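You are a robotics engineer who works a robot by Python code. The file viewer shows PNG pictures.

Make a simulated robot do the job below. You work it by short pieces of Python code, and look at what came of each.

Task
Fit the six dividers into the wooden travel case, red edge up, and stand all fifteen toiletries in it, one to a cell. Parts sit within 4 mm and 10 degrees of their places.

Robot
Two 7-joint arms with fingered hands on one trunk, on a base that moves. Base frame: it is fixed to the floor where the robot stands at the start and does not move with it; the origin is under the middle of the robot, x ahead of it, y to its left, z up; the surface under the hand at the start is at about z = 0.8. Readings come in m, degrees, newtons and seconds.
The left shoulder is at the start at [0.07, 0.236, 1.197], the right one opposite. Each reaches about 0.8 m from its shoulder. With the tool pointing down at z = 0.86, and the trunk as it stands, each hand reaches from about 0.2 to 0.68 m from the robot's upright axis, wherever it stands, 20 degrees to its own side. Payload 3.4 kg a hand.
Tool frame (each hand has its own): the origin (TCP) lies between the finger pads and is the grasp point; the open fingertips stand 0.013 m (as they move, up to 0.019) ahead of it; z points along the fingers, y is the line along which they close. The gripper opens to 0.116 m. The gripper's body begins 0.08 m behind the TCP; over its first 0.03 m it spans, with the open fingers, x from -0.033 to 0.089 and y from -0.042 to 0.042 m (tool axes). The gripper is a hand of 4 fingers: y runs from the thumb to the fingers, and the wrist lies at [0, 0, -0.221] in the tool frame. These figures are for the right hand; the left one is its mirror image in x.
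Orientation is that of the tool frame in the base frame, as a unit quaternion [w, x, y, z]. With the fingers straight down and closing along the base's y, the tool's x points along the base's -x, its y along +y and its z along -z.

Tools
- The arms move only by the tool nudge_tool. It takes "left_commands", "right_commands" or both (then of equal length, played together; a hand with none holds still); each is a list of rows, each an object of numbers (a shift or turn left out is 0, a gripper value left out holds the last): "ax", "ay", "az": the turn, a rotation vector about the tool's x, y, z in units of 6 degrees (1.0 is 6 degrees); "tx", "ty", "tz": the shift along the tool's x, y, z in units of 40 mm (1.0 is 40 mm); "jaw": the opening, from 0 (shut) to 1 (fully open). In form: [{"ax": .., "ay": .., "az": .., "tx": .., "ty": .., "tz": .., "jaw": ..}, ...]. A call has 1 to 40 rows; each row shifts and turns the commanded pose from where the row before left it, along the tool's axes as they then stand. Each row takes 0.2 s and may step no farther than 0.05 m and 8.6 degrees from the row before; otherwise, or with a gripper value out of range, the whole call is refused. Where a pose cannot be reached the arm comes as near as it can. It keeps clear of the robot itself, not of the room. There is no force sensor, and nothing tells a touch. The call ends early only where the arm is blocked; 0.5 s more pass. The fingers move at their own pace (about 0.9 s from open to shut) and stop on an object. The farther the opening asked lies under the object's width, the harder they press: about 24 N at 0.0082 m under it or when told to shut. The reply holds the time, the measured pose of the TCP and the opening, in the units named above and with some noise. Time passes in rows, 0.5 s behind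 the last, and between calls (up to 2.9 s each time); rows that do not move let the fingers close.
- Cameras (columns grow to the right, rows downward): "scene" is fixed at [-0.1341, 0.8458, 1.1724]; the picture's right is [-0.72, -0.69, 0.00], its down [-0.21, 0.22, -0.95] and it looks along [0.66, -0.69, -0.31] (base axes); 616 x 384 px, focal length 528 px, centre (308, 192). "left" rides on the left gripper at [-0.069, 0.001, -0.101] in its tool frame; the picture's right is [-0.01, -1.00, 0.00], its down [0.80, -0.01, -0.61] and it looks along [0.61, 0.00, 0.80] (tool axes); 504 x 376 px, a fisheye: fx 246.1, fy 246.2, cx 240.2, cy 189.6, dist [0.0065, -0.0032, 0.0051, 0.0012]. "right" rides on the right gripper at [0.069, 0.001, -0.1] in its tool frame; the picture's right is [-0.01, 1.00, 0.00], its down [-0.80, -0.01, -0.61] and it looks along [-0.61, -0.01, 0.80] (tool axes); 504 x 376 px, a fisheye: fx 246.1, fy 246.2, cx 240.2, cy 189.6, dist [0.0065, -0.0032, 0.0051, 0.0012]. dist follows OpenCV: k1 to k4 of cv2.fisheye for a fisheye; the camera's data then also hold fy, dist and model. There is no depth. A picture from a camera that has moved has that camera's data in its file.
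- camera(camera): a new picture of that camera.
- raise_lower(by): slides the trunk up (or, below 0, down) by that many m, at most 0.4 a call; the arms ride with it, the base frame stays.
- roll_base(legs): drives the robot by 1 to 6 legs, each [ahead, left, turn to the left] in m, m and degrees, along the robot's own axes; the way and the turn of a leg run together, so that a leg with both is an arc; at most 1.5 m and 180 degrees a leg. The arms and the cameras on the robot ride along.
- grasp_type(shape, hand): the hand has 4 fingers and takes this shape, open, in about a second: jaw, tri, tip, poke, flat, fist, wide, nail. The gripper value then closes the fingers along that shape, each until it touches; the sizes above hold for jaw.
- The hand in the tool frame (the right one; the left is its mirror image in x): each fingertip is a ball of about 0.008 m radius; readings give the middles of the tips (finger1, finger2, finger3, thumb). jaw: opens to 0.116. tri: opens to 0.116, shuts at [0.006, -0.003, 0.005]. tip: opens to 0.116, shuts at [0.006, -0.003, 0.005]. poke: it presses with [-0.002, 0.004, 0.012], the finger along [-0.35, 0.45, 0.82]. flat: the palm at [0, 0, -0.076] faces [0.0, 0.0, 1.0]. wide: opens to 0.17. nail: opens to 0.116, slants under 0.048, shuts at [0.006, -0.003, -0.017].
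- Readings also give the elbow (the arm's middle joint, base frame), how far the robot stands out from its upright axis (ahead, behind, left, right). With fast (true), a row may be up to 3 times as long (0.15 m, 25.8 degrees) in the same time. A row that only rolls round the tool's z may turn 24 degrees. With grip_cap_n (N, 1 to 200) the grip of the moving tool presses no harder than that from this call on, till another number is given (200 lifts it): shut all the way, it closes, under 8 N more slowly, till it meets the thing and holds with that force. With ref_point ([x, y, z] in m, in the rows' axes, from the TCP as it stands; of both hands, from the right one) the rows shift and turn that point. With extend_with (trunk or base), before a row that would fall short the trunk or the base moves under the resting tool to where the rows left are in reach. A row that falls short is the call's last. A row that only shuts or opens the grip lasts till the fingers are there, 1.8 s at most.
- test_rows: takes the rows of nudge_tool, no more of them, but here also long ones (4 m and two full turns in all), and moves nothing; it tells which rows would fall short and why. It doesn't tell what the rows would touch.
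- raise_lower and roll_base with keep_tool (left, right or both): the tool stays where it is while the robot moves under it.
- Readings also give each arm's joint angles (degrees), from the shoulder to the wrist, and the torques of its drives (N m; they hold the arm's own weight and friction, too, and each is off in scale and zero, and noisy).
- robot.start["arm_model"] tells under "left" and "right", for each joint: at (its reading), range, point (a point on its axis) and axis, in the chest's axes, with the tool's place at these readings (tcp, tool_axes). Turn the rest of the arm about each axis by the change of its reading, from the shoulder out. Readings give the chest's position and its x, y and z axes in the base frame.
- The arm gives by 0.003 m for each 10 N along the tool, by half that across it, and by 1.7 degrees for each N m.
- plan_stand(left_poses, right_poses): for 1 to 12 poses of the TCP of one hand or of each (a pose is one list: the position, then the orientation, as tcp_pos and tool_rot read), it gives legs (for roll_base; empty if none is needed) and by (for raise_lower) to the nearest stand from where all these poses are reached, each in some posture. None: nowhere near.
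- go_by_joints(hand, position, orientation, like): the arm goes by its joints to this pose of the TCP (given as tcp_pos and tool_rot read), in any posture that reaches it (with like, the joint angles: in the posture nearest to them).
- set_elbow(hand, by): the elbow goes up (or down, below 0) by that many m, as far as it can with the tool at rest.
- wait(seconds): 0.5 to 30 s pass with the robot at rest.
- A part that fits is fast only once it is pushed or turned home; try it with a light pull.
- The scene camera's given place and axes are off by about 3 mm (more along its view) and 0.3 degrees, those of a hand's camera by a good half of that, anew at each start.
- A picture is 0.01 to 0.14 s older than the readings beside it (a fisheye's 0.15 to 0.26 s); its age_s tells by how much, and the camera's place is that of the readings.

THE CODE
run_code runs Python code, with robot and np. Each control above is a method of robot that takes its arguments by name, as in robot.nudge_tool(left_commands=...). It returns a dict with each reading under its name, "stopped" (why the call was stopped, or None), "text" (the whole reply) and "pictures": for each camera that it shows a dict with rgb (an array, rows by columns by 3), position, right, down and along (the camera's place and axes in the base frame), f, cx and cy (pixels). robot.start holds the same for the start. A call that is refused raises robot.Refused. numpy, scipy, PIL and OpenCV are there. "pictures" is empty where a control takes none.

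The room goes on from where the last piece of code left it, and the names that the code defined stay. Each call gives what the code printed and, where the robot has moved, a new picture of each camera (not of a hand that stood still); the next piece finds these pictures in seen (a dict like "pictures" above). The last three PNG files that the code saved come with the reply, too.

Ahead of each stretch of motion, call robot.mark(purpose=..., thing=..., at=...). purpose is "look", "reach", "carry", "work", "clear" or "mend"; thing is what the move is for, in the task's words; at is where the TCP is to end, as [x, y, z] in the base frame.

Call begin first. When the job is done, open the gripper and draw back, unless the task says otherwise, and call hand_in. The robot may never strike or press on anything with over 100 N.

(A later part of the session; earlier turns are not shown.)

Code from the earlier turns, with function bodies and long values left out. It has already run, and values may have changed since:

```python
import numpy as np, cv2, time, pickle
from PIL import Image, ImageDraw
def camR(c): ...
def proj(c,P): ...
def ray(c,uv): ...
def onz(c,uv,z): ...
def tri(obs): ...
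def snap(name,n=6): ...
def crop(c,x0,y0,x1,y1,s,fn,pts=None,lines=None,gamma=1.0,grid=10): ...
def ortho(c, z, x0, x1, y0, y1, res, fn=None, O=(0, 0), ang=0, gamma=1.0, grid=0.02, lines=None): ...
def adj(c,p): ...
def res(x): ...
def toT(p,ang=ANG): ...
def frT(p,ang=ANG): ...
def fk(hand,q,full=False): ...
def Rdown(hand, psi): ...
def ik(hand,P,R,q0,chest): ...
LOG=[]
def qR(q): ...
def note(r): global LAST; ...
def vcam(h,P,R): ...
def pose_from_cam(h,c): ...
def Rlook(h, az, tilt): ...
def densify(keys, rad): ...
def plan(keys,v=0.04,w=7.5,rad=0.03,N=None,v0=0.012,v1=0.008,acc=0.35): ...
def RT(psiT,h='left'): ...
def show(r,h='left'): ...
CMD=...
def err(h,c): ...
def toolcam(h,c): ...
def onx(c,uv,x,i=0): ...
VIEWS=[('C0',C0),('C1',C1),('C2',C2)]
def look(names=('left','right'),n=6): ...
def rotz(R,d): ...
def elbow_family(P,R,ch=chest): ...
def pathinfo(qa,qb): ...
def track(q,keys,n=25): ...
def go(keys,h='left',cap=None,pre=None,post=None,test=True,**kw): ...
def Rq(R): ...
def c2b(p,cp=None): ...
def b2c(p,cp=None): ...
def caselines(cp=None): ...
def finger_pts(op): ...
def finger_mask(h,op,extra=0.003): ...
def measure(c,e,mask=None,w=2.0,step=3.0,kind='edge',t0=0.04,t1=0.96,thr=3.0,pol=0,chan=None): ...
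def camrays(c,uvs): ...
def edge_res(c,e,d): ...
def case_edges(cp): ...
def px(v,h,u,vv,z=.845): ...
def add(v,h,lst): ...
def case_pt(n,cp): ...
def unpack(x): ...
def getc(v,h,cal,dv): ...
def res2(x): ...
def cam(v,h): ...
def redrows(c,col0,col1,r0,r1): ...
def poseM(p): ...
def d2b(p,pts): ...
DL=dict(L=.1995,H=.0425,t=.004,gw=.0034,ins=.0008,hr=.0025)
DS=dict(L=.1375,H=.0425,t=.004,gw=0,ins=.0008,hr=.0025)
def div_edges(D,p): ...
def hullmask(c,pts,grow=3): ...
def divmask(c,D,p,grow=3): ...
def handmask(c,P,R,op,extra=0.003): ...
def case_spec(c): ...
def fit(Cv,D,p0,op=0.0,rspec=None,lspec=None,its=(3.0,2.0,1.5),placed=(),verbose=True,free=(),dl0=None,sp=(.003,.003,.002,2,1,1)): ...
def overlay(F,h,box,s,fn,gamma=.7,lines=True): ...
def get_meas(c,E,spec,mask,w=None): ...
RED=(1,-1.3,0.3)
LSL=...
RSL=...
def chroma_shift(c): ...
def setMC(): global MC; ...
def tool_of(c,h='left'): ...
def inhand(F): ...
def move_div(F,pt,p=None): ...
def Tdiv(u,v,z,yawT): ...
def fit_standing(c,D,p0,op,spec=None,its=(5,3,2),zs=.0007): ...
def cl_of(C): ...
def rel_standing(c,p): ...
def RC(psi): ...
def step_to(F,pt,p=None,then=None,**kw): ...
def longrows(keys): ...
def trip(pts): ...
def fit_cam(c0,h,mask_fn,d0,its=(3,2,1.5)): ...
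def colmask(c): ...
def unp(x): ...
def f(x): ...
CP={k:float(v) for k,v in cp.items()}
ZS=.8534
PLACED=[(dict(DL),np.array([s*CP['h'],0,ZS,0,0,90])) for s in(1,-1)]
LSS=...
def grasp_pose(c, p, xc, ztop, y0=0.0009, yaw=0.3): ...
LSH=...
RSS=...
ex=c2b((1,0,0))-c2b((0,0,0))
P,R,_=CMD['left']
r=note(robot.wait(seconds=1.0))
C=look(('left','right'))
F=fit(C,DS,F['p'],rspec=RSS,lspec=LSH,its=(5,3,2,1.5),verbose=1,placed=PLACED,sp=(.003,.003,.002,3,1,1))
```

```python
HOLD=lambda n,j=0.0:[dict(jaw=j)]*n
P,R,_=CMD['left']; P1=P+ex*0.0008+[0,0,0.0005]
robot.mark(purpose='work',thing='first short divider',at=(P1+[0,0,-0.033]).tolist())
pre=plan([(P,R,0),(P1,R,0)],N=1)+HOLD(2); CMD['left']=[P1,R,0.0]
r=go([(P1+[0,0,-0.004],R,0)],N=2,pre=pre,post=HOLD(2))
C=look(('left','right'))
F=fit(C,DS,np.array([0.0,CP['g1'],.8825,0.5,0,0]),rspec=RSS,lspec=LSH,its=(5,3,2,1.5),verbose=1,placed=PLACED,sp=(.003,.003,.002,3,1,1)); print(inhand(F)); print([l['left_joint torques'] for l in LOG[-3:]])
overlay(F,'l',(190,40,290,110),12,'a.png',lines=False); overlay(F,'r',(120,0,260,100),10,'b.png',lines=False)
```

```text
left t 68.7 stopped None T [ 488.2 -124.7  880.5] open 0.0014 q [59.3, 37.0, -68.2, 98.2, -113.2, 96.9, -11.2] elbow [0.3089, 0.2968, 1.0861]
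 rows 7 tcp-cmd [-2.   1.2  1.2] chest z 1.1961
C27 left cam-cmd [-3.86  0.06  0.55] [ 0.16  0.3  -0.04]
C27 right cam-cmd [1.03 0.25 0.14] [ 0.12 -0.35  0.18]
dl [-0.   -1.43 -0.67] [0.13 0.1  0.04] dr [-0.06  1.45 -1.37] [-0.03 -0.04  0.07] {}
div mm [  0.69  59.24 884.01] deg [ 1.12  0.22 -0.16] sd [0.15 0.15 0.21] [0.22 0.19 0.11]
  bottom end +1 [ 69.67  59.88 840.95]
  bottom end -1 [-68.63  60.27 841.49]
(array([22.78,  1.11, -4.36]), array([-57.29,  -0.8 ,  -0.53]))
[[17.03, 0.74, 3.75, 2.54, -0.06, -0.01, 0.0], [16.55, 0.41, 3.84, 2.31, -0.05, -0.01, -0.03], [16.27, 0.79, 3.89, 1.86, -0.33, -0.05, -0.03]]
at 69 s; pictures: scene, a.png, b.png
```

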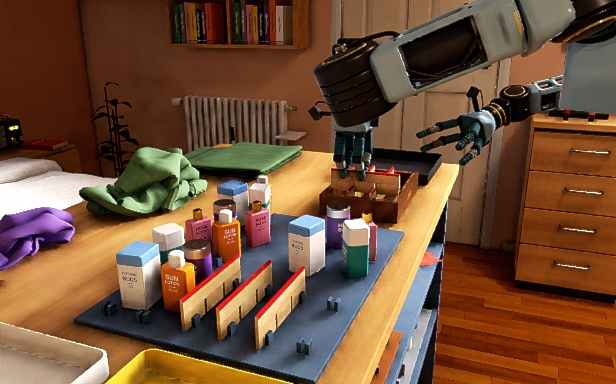

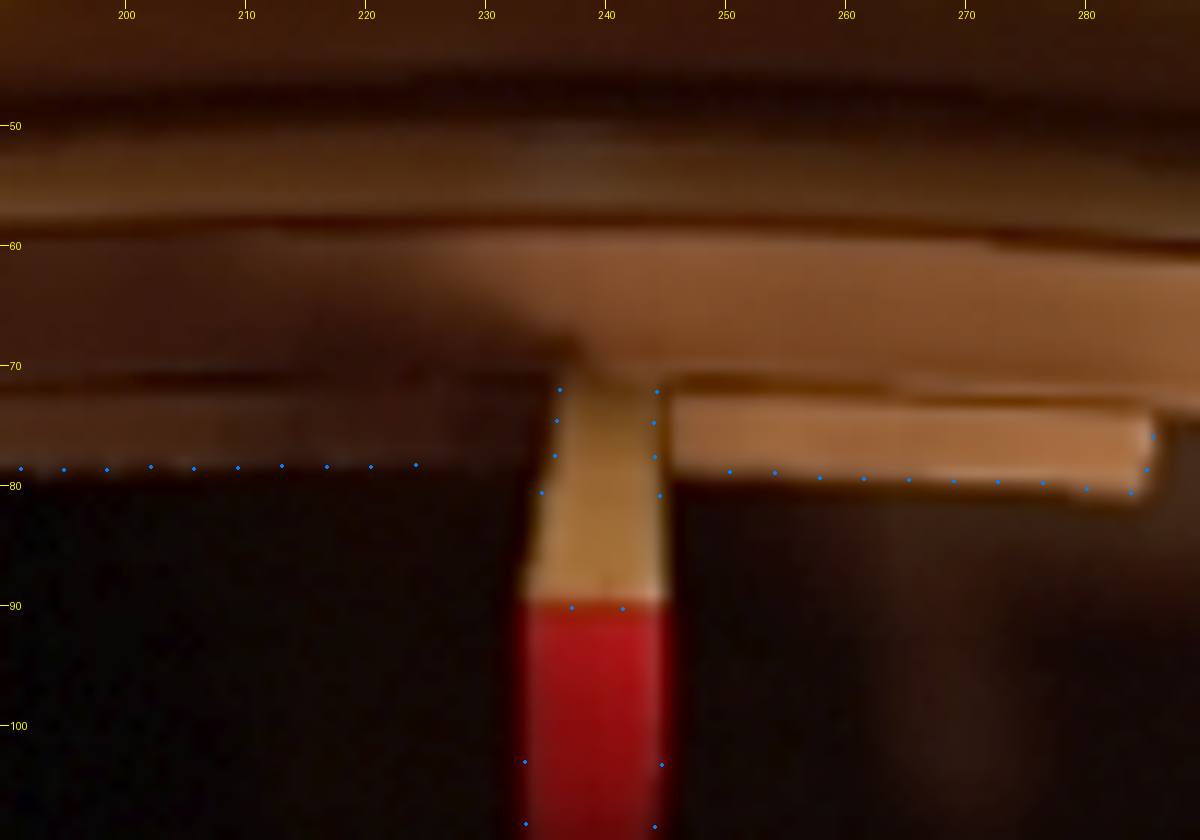

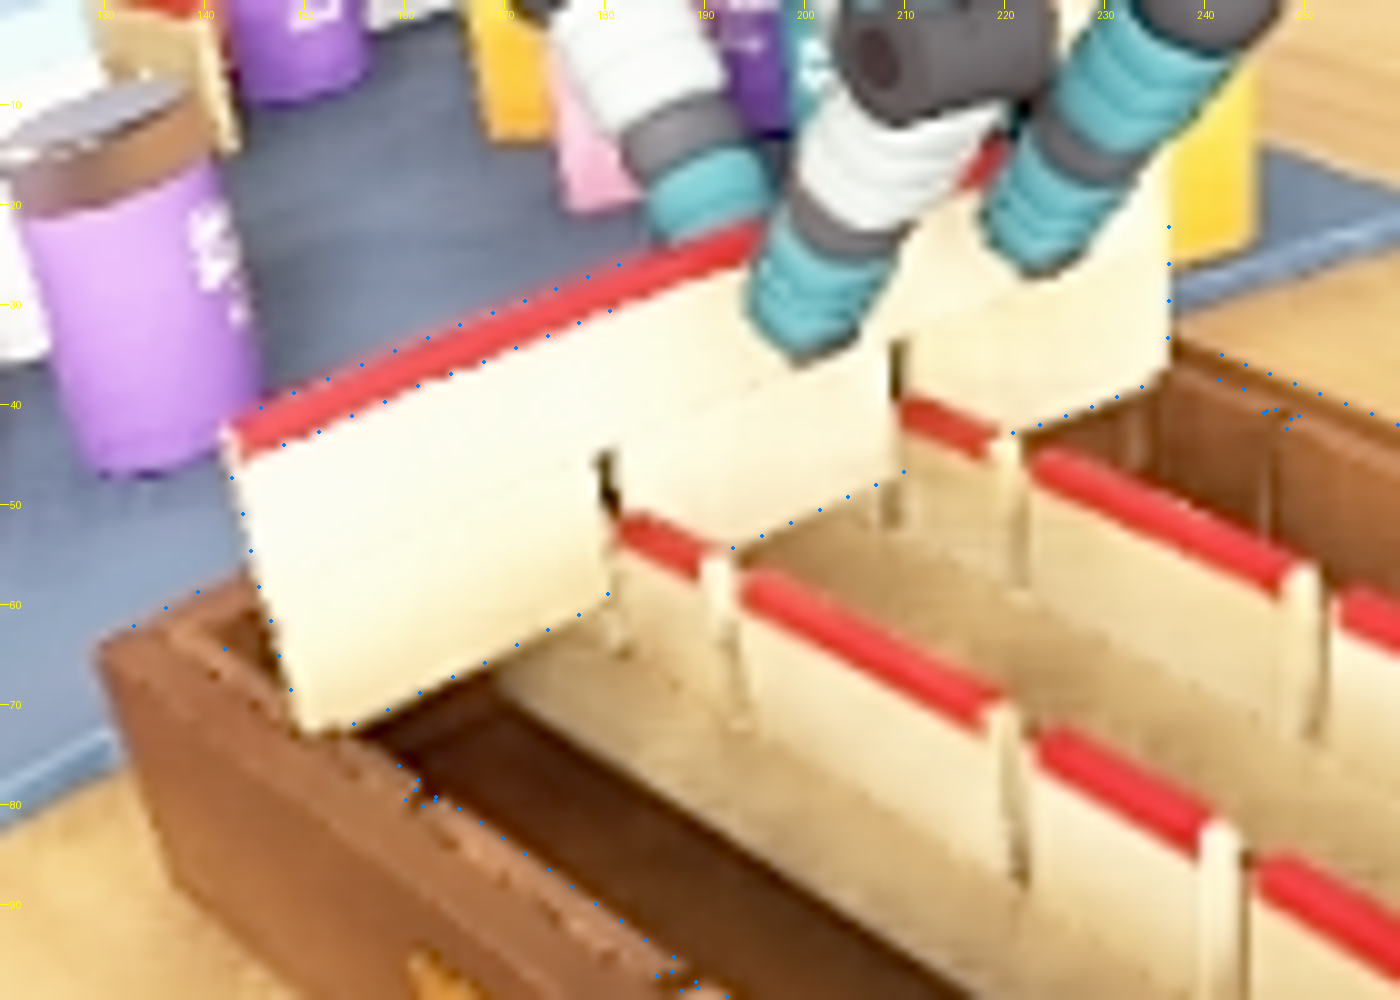

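```python
(Pa,Ra),(Pb,Rb)=move_div(F,np.array([0.0,CP['g1']+.0001,.878,0.2,0,0])); CMD['left']=[Pa,Ra,0.0]
r=go([(Pb,Rb,0),(Pb+[0,0,-0.026],Rb,0)],v=0.006,v0=0.004,v1=0.003,post=HOLD(1),rad=0.003)
C=look(('left','right'))
RSSI=[('redm',dict(chan=(0,1,0),thr=15,pol=-8,twin='botm'),.7),('topp',dict(chan=RED,thr=15,pol=-8,twin='redm'),.7)]
F=fit(C,DS,np.array([0.0,CP['g1'],.8535,0,0,0]),rspec=RSSI,lspec=LSS,its=(5,3,2,1.5),verbose=1,placed=PLACED,sp=(.003,.003,.003,.3,1,1)); print(inhand(F)); print([l['left_joint torques'] for l in LOG[-3:]])
overlay(F,'l',(100,30,420,300),4,'a.png',lines=False); overlay(F,'r',(120,0,300,130),8,'b.png',lines=False)
```

```text
left t 70.5 stopped None T [ 487.9 -124.5  850.3] open 0.0015 q [56.5, 37.2, -69.7, 96.7, -115.8, 92.1, -12.2] elbow [0.3025, 0.2977, 1.0758]
 rows 8 tcp-cmd [0.4 0.9 2.9] chest z 1.196
C28 left cam-cmd [0.81 1.16 2.03] [ 0.04  0.02 -0.16]
C28 right cam-cmd [-0.65  0.94  1.48] [ 0.1  -0.29  0.13]
dl [ 1.37 -0.01  0.78] [-0.    0.09  0.03] dr [ 1.49  1.48 -0.01] [-0.02 -0.    0.  ] {}
div mm [  0.54  59.28 853.56] deg [ 0.01 -0.12 -0.04] sd [0.24 0.09 0.45] [0.3  0.35 0.1 ]
  bottom end +1 [ 69.78  59.23 810.91]
  bottom end -1 [-68.52  59.33 810.62]
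(array([22.63,  1.01, -4.53]), array([-57.29,  -0.72,  -0.67]))
[[16.55, 0.41, 3.84, 2.31, -0.05, -0.01, -0.03], [16.27, 0.79, 3.89, 1.86, -0.33, -0.05, -0.03], [11.03, 0.01, 2.04, 1.39, 0.0, -0.29, -0.08]]
at 70 s; pictures: scene, left, a.png, b.png
```

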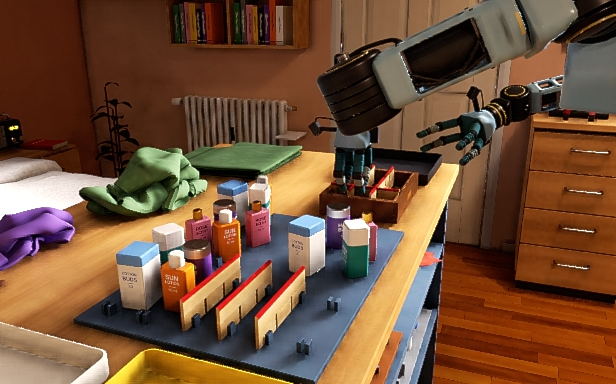

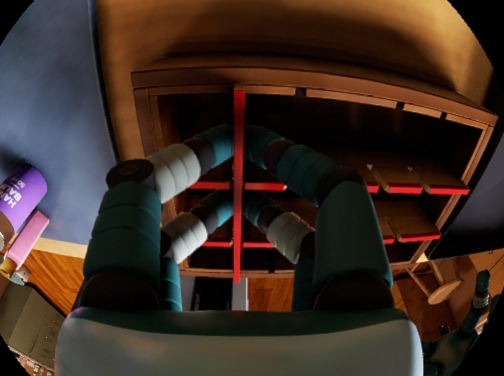

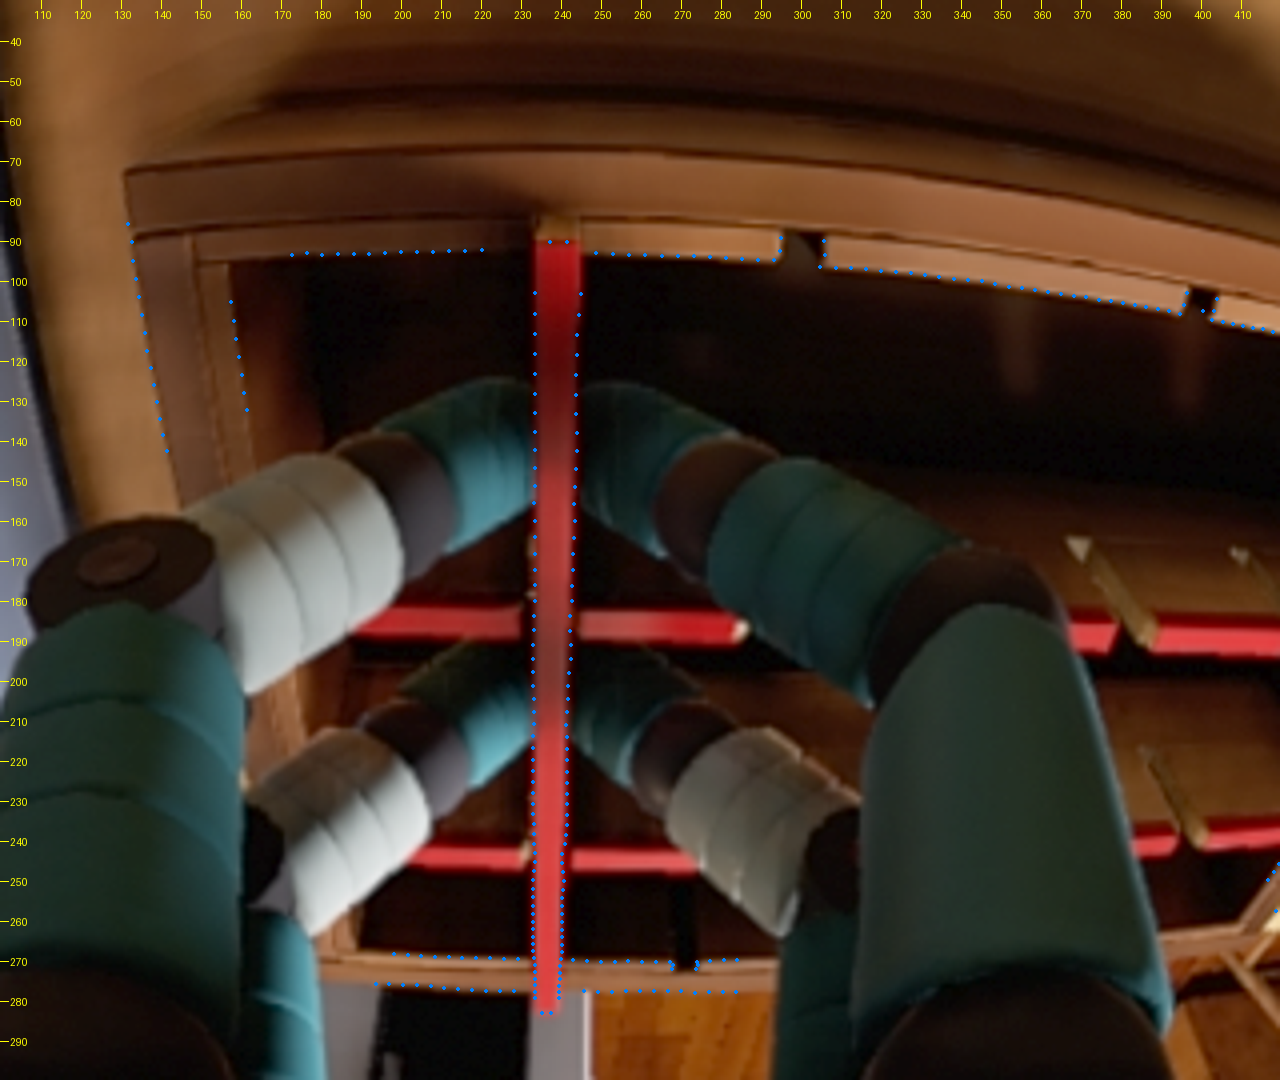

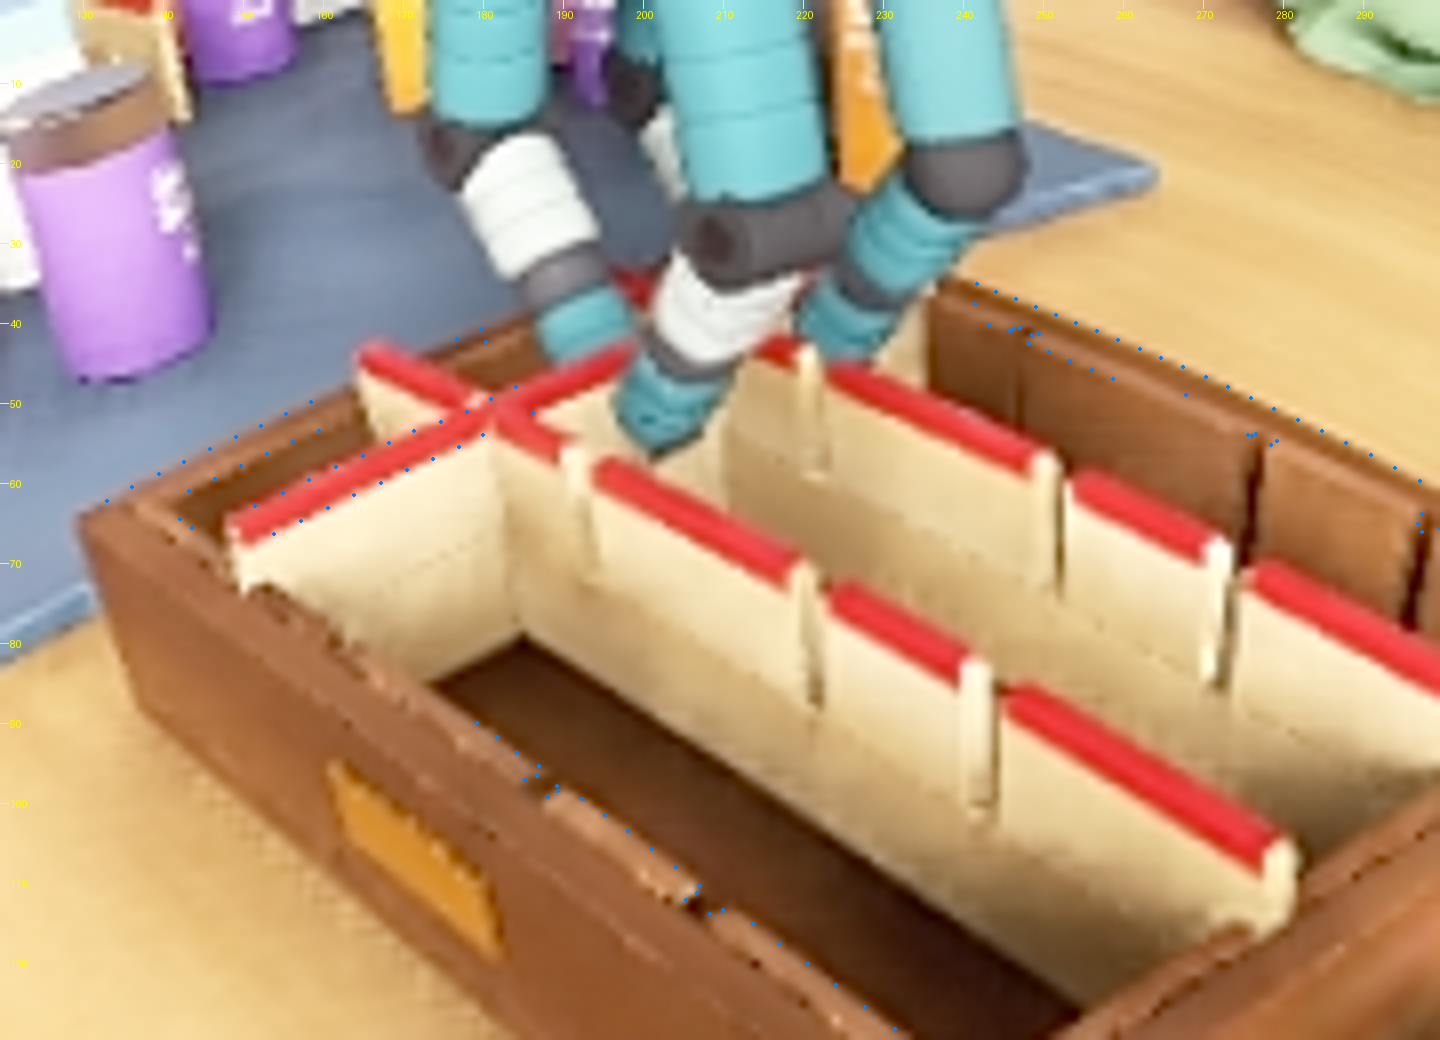

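```python
PLACED.append((dict(DS),np.array([0,CP['g1'],ZS,0,0,0]))); F28=F
def release_and_go(F,name,nxt,pT,psi,jrel=0.10,up=0.0025,side=0.0,jnext=0.14):
    P,R=tool_of(F['cl']); P=P+[0,0,-up]; CMD['left']=[P,R,0.0]
    robot.mark(purpose='clear',thing=name,at=(P+[0,0,0.06]).tolist())
    P1=P+[0,0,up+0.001]+R[:,1]*side
    go([(P1,R,jrel)],N=1,post=[dict(jaw=jrel)])
    robot.mark(purpose='reach',thing=nxt,at=frT((pT[0],pT[1],0.85)).tolist())
    return go([(P1+[0,0,0.085],R,jrel),(frT((0.46,0.08,0.94)),RT(psi*0.45),jnext),(frT((pT[0],pT[1],0.93)),RT(psi),jnext),(frT(pT),RT(psi),jnext)],rad=[0.05,0.1,0.03],post=HOLD(1,jnext))
r=release_and_go(F,'first short divider','second short divider',(0.4415,0.3335,0.875),89.7)
C=look(('left','right'))
pS=fit_standing(cl_of(C),DS,Tdiv(.4415,.3115,.8525,89.7),.015,spec=LSS,its=(6,4,2),zs=.002); rel_standing(cl_of(C),pS)
def capsule_lines(P,R,f,rad):
    return [[P+R@np.array([sx*.019,sy*y,z]) for y,z in f] for sx in(1,-1) for sy in(1,-1)]
def draw_caps(I,c,box,s,P,R,f,rad):
    D=ImageDraw.Draw(I)
    for sx in(1,-1):
        for sy in(1,-1):
            for (y,z),rr in zip(f,rad):
                p=P+R@np.array([sx*.019,sy*y,z]); uv=proj(c,p); q=rr/np.linalg.norm(p-c['position'])*c['f']*s*1.04
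                X,Y=(uv[0]-box[0]+.5)*s-.5,(uv[1]-box[1]+.5)*s-.5; D.ellipse([X-q,Y-q,X+q,Y+q],outline=(0,255,0))
Vv=dict(VIEWS); G=fit(Vv['C10'],DL,np.array([CP['h'],0,.8835,0,0,90]),rspec=RSL,lspec=LSL,verbose=0)
P,R=tool_of(G['cl']); box=(190,0,320,80); I=crop(G['cr'],*box,11,'a.png'); draw_caps(I,G['cr'],box,11,P,R,[(.0075,.004),(.0185,-.011),(.037,-.039)],[.008,.0085,.0105]); I.save('a.png')
P,R=tool_of(G['cl']); box=(80,100,400,300); I=crop(G['cl'],*box,5,'b.png'); draw_caps(I,G['cl'],box,5,P,R,[(.0075,.004),(.0185,-.011),(.037,-.039)],[.008,.0085,.0105]); I.save('b.png')
```

```text
left t 71.5 stopped None T [ 488.3 -124.7  848.6] open 0.0106 q [56.5, 37.2, -69.8, 96.9, -115.7, 92.2, -12.1] elbow [0.3051, 0.2972, 1.0745]
 rows 2 tcp-cmd [ 0.4  1.1 -1.2] chest z 1.1957
left t 76.7 stopped None T [440.4 335.8 877.3] open 0.0158 q [44.0, 116.1, -79.1, 109.4, -80.9, 54.7, 14.3] elbow [0.0412, 0.412, 1.2721]
 rows 20 tcp-cmd [-1.1  2.3  2.3] chest z 1.1988
C29 left cam-cmd [0.35 2.37 0.7 ] [0.25 0.06 0.25]
C29 right cam-cmd [-0.11  1.52  0.42] [ 0.15 -0.29  0.02]
standing T [442.76 311.88 851.58] yawT 89.62 pitch -0.03 n [('topp', 54), ('topm', 54), ('eP', 2), ('eM', 2)] rms 0.28
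in tool: centre x 24.1, y at TCP -1.09, top z 24.0, yaw -0.33 tool T [441.9 335.9 875.7] tilt [-0.15  0.21]
at 77 s; pictures: scene, left, a.png, b.png
```

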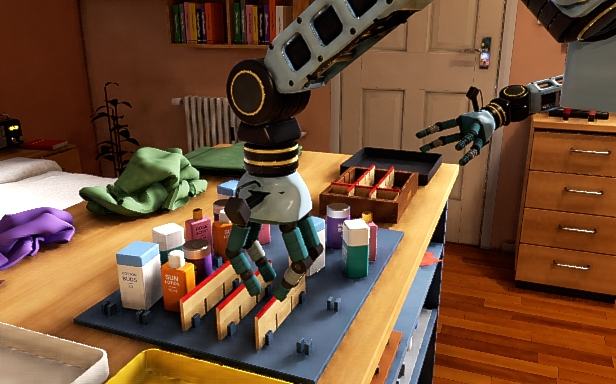

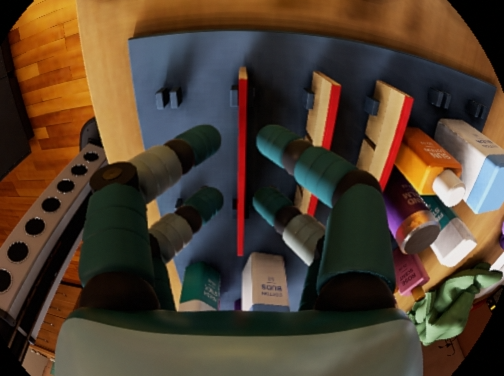

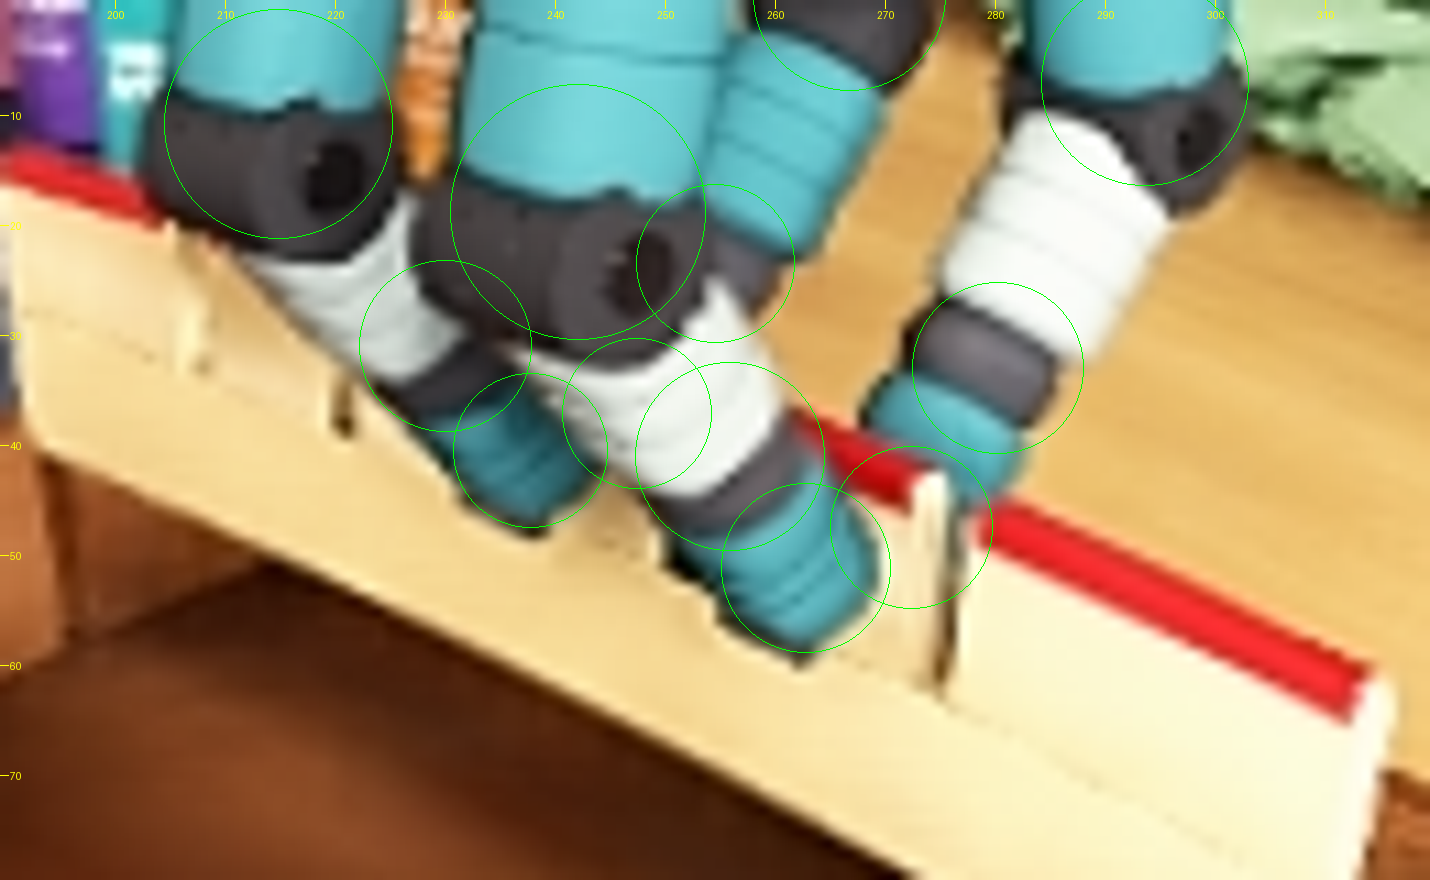

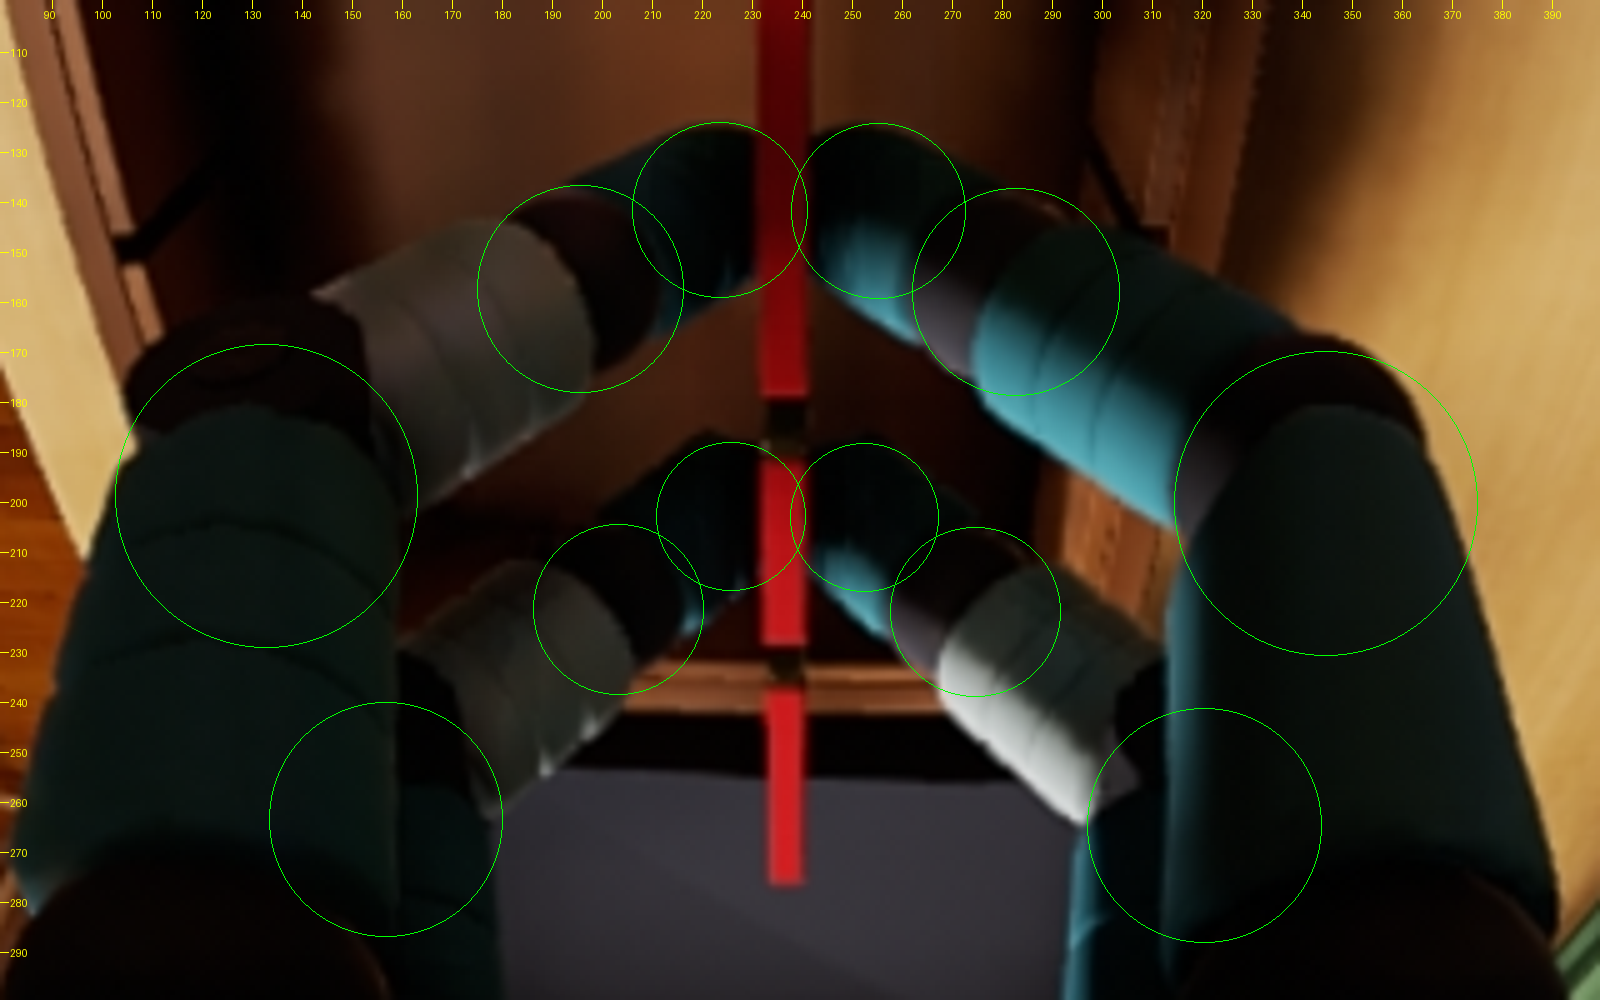

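```python
def pick_short(C,pS,g,name,ztop=-0.002,xc=None):
    xc=CP['h'] if xc is None else xc
    (Pa,Ra),(Pb,Rb)=grasp_pose(cl_of(C),pS,xc,ztop,y0=0.0008,yaw=-0.1); CMD['left']=[Pa,Ra,0.14]
    r=go([(Pb+[0,0,0.012],Rb,0.14),(Pb,Rb,0.14)],v=0.012,v1=0.004,rad=0.006,post=[dict(jaw=0.14),dict(jaw=0.0)])
    Pt=c2b((xc+0.002,g-0.001,0.903+ztop))
    robot.mark(purpose='carry',thing=name,at=(Pt+[0,0,-0.05]).tolist())
    return go([(Pb+[0,0,0.10],Rb,0),(frT((0.46,0.08,0.95)),RT(40),0),(Pt+[0,0,0.04],RC(0.3),0),(Pt,RC(0.3),0)],rad=[0.035,0.08,0.025],post=HOLD(2))
r=pick_short(C,pS,CP['g2'],'second short divider')
C=look(('left','right'))
def fitS(C,p0,v=1,its=(6,4,2,1.5),ins=False):
    F=fit(C,DS,np.array(p0,float),rspec=RSSI if ins else RSS,lspec=LSS if ins else LSH,its=its,verbose=v,placed=PLACED,sp=(.003,.003,.003,.3 if ins else 3,1,1)); print(inhand(F)); print([l['left_joint torques'] for l in LOG[-2:]]); return F
F=fitS(C,[0,CP['g2'],.903,0,0,0],2)
overlay(F,'l',(150,30,330,300),5,'a.png'); overlay(F,'r',(120,0,280,110),9,'b.png')
```

```text
left t 79.1 stopped None T [442.9 332.5 850.4] open 0.0 q [42.7, 112.7, -81.3, 107.1, -82.0, 51.1, 14.3] elbow [0.0506, 0.4155, 1.2604]
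 rows 6 tcp-cmd [-0.8 -1.9  0.8] chest z 1.1988
left t 84.5 stopped None T [ 487.  -154.7  903.4] open 0.0 q [63.1, 33.1, -68.8, 96.6, -111.7, 97.5, -9.3] elbow [0.3255, 0.2801, 1.096]
 rows 22 tcp-cmd [-2.6 -1.9  2.4] chest z 1.1959
C30 left cam-cmd [-2.05 -1.65  2.78] [-0.14 -0.02 -0.09]
C30 right cam-cmd [-0.71  1.68  0.29] [ 0.24 -0.39  0.04]
dl [ 1.62 -0.14  1.05] [-0.06  0.05  0.08] dr [ 1.76  1.37 -0.82] [-0.09  0.02 -0.01] {}
div mm [  0.09  30.35 904.83] deg [-1.   -0.2   0.97] sd [0.14 0.22 0.18] [0.28 0.16 0.12]
l:cF(69)-0.0 l:tF2p(1)1.1 l:tF3p(2)0.0 l:tF3m(2)0.2 l:tF4p(2)-0.2 l:tF4m(2)-0.1 l:aN(2)0.5 l:cL(11)-0.0 l:aL(22)-0.2 l:cR(18)0.0 l:aR(26)0.1 r:cF(13)-0.0 r:aF(30)0.2 r:tF2p(2)-0.0 r:tF2m(2)-0.4 r:tF3p(2)0.1 r:tF3m(2)-0.4 r:tF4p(2)1.0 r:tF4m(2)0.2 r:cN(22)0.0 r:tN3p(2)-0.1 r:tN3m(2)0.0 r:tN4p(2)-0.1 r:tN4m(2)0.3 r:cL(3)0.0 r:aL(6)-0.0 r:cR(8)-0.2 l:topp(58)0.0 l:topm(58)-0.2 l:eP(2)-0.0 l:eM(2)0.0 l:bP(2)-0.1 l:vPp(4)0.3 l:vPm(3)-1.1 r:botm(30)0.0 r:vMp(8)0.1 r:vPm(5)-0.1 r:redm(13)0.2 r:topp(13)-0.1
  bottom end +1 [ 69.39  30.77 862.28]
  bottom end -1 [-68.89  28.44 861.79]
(array([21.7 ,  2.14, -1.9 ]), array([-57.29,   0.79,  -0.24]))
[[2.34, 10.18, 2.88, -0.49, 0.01, 0.09, -0.06], [17.65, 0.46, 3.91, 1.96, -0.05, 0.01, -0.04]]
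at 85 s; pictures: scene, left, a.png, b.png
```

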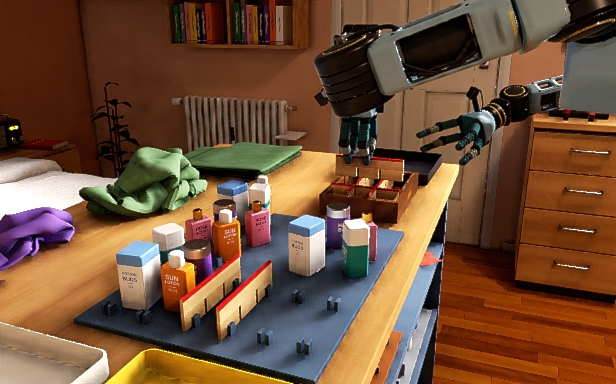

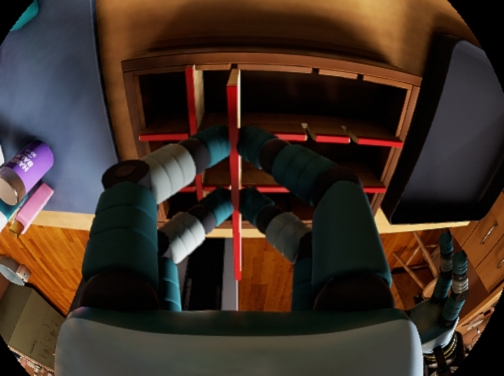

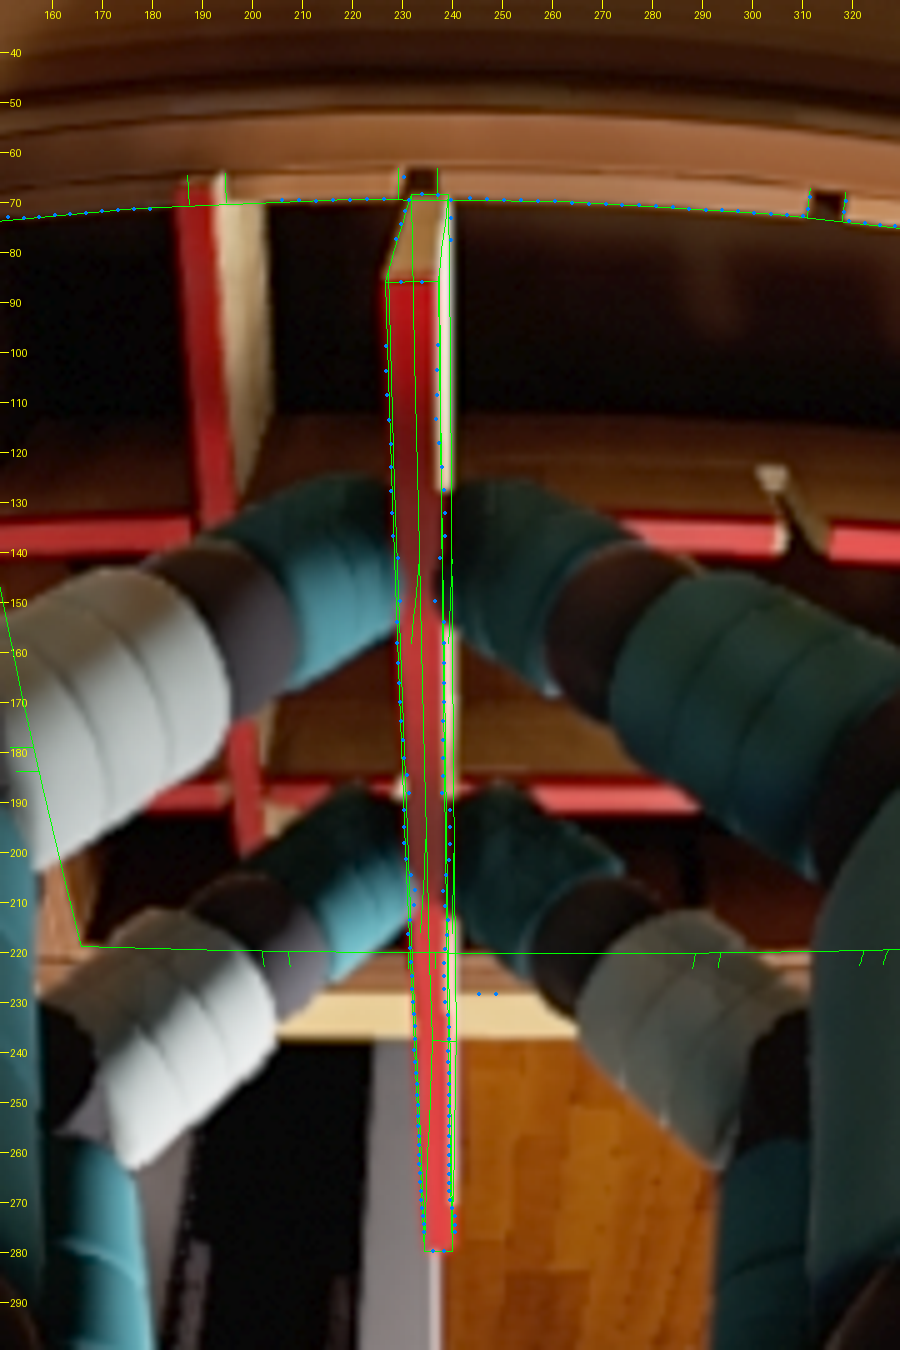

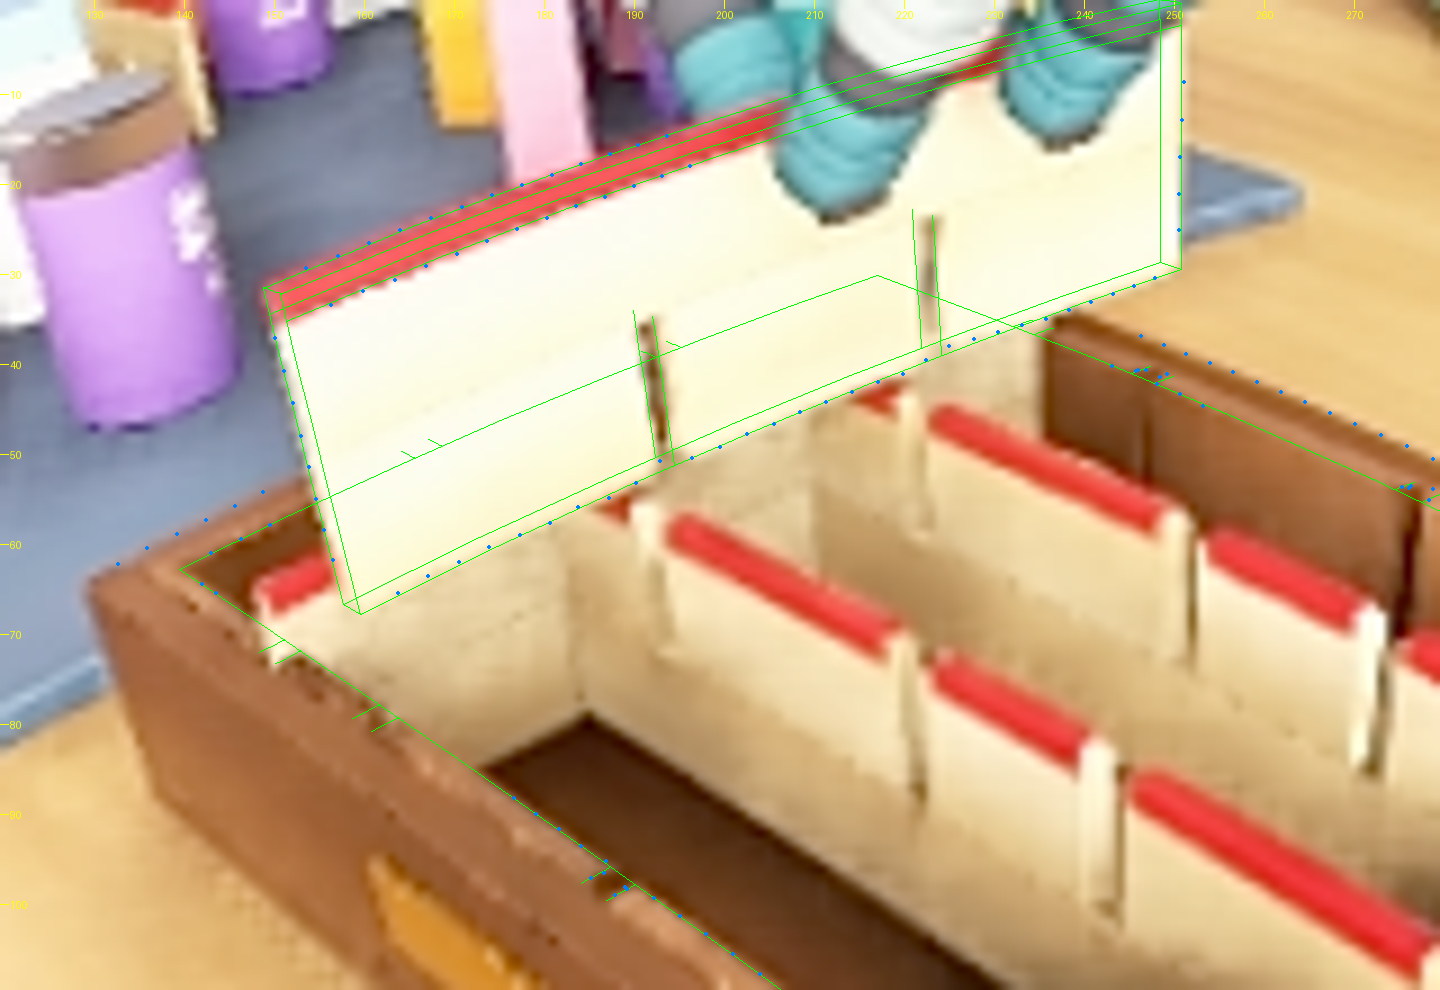

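```python
r=step_to(F,[0.0001,CP['g2'],.8985,0,0,0],then=-0.009,v=0.006,v0=0.004,v1=0.003,rad=0.002,post=HOLD(2))
C=look(('left','right'))
F=fitS(C,[0,CP['g2'],.8895,0,0,0])
overlay(F,'l',(190,40,290,110),12,'a.png',lines=False); overlay(F,'r',(120,0,280,110),9,'b.png',lines=False)
```

```text
left t 85.8 stopped None T [ 487.5 -153.5  888.6] open 0.0 q [62.4, 32.6, -70.2, 95.2, -112.7, 96.6, -10.6] elbow [0.3235, 0.2796, 1.0911]
 rows 6 tcp-cmd [0.6 0.7 1.1] chest z 1.1959
C31 left cam-cmd [0.51 0.35 0.11] [0.05 0.07 0.07]
C31 right cam-cmd [-0.83  1.62  0.29] [ 0.24 -0.4   0.04]
dl [-0.44  0.58 -0.95] [ 0.05  0.01 -0.08] dr [ 1.92  1.56 -1.18] [-0.05 -0.01 -0.01] {}
div mm [  0.82  33.26 890.99] deg [0.17 0.14 0.04] sd [0.13 0.19 0.19] [0.29 0.15 0.11]
  bottom end +1 [ 69.87  33.44 848.03]
  bottom end -1 [-68.43  33.34 848.35]
(array([21.7 ,  2.08, -2.23]), array([-57.29,   0.68,  -0.12]))
[[17.65, 0.46, 3.91, 1.96, -0.05, 0.01, -0.04], [16.66, -0.55, 3.9, 1.86, -0.25, -0.1, -0.04]]
at 86 s; pictures: scene, left, a.png, b.png
```

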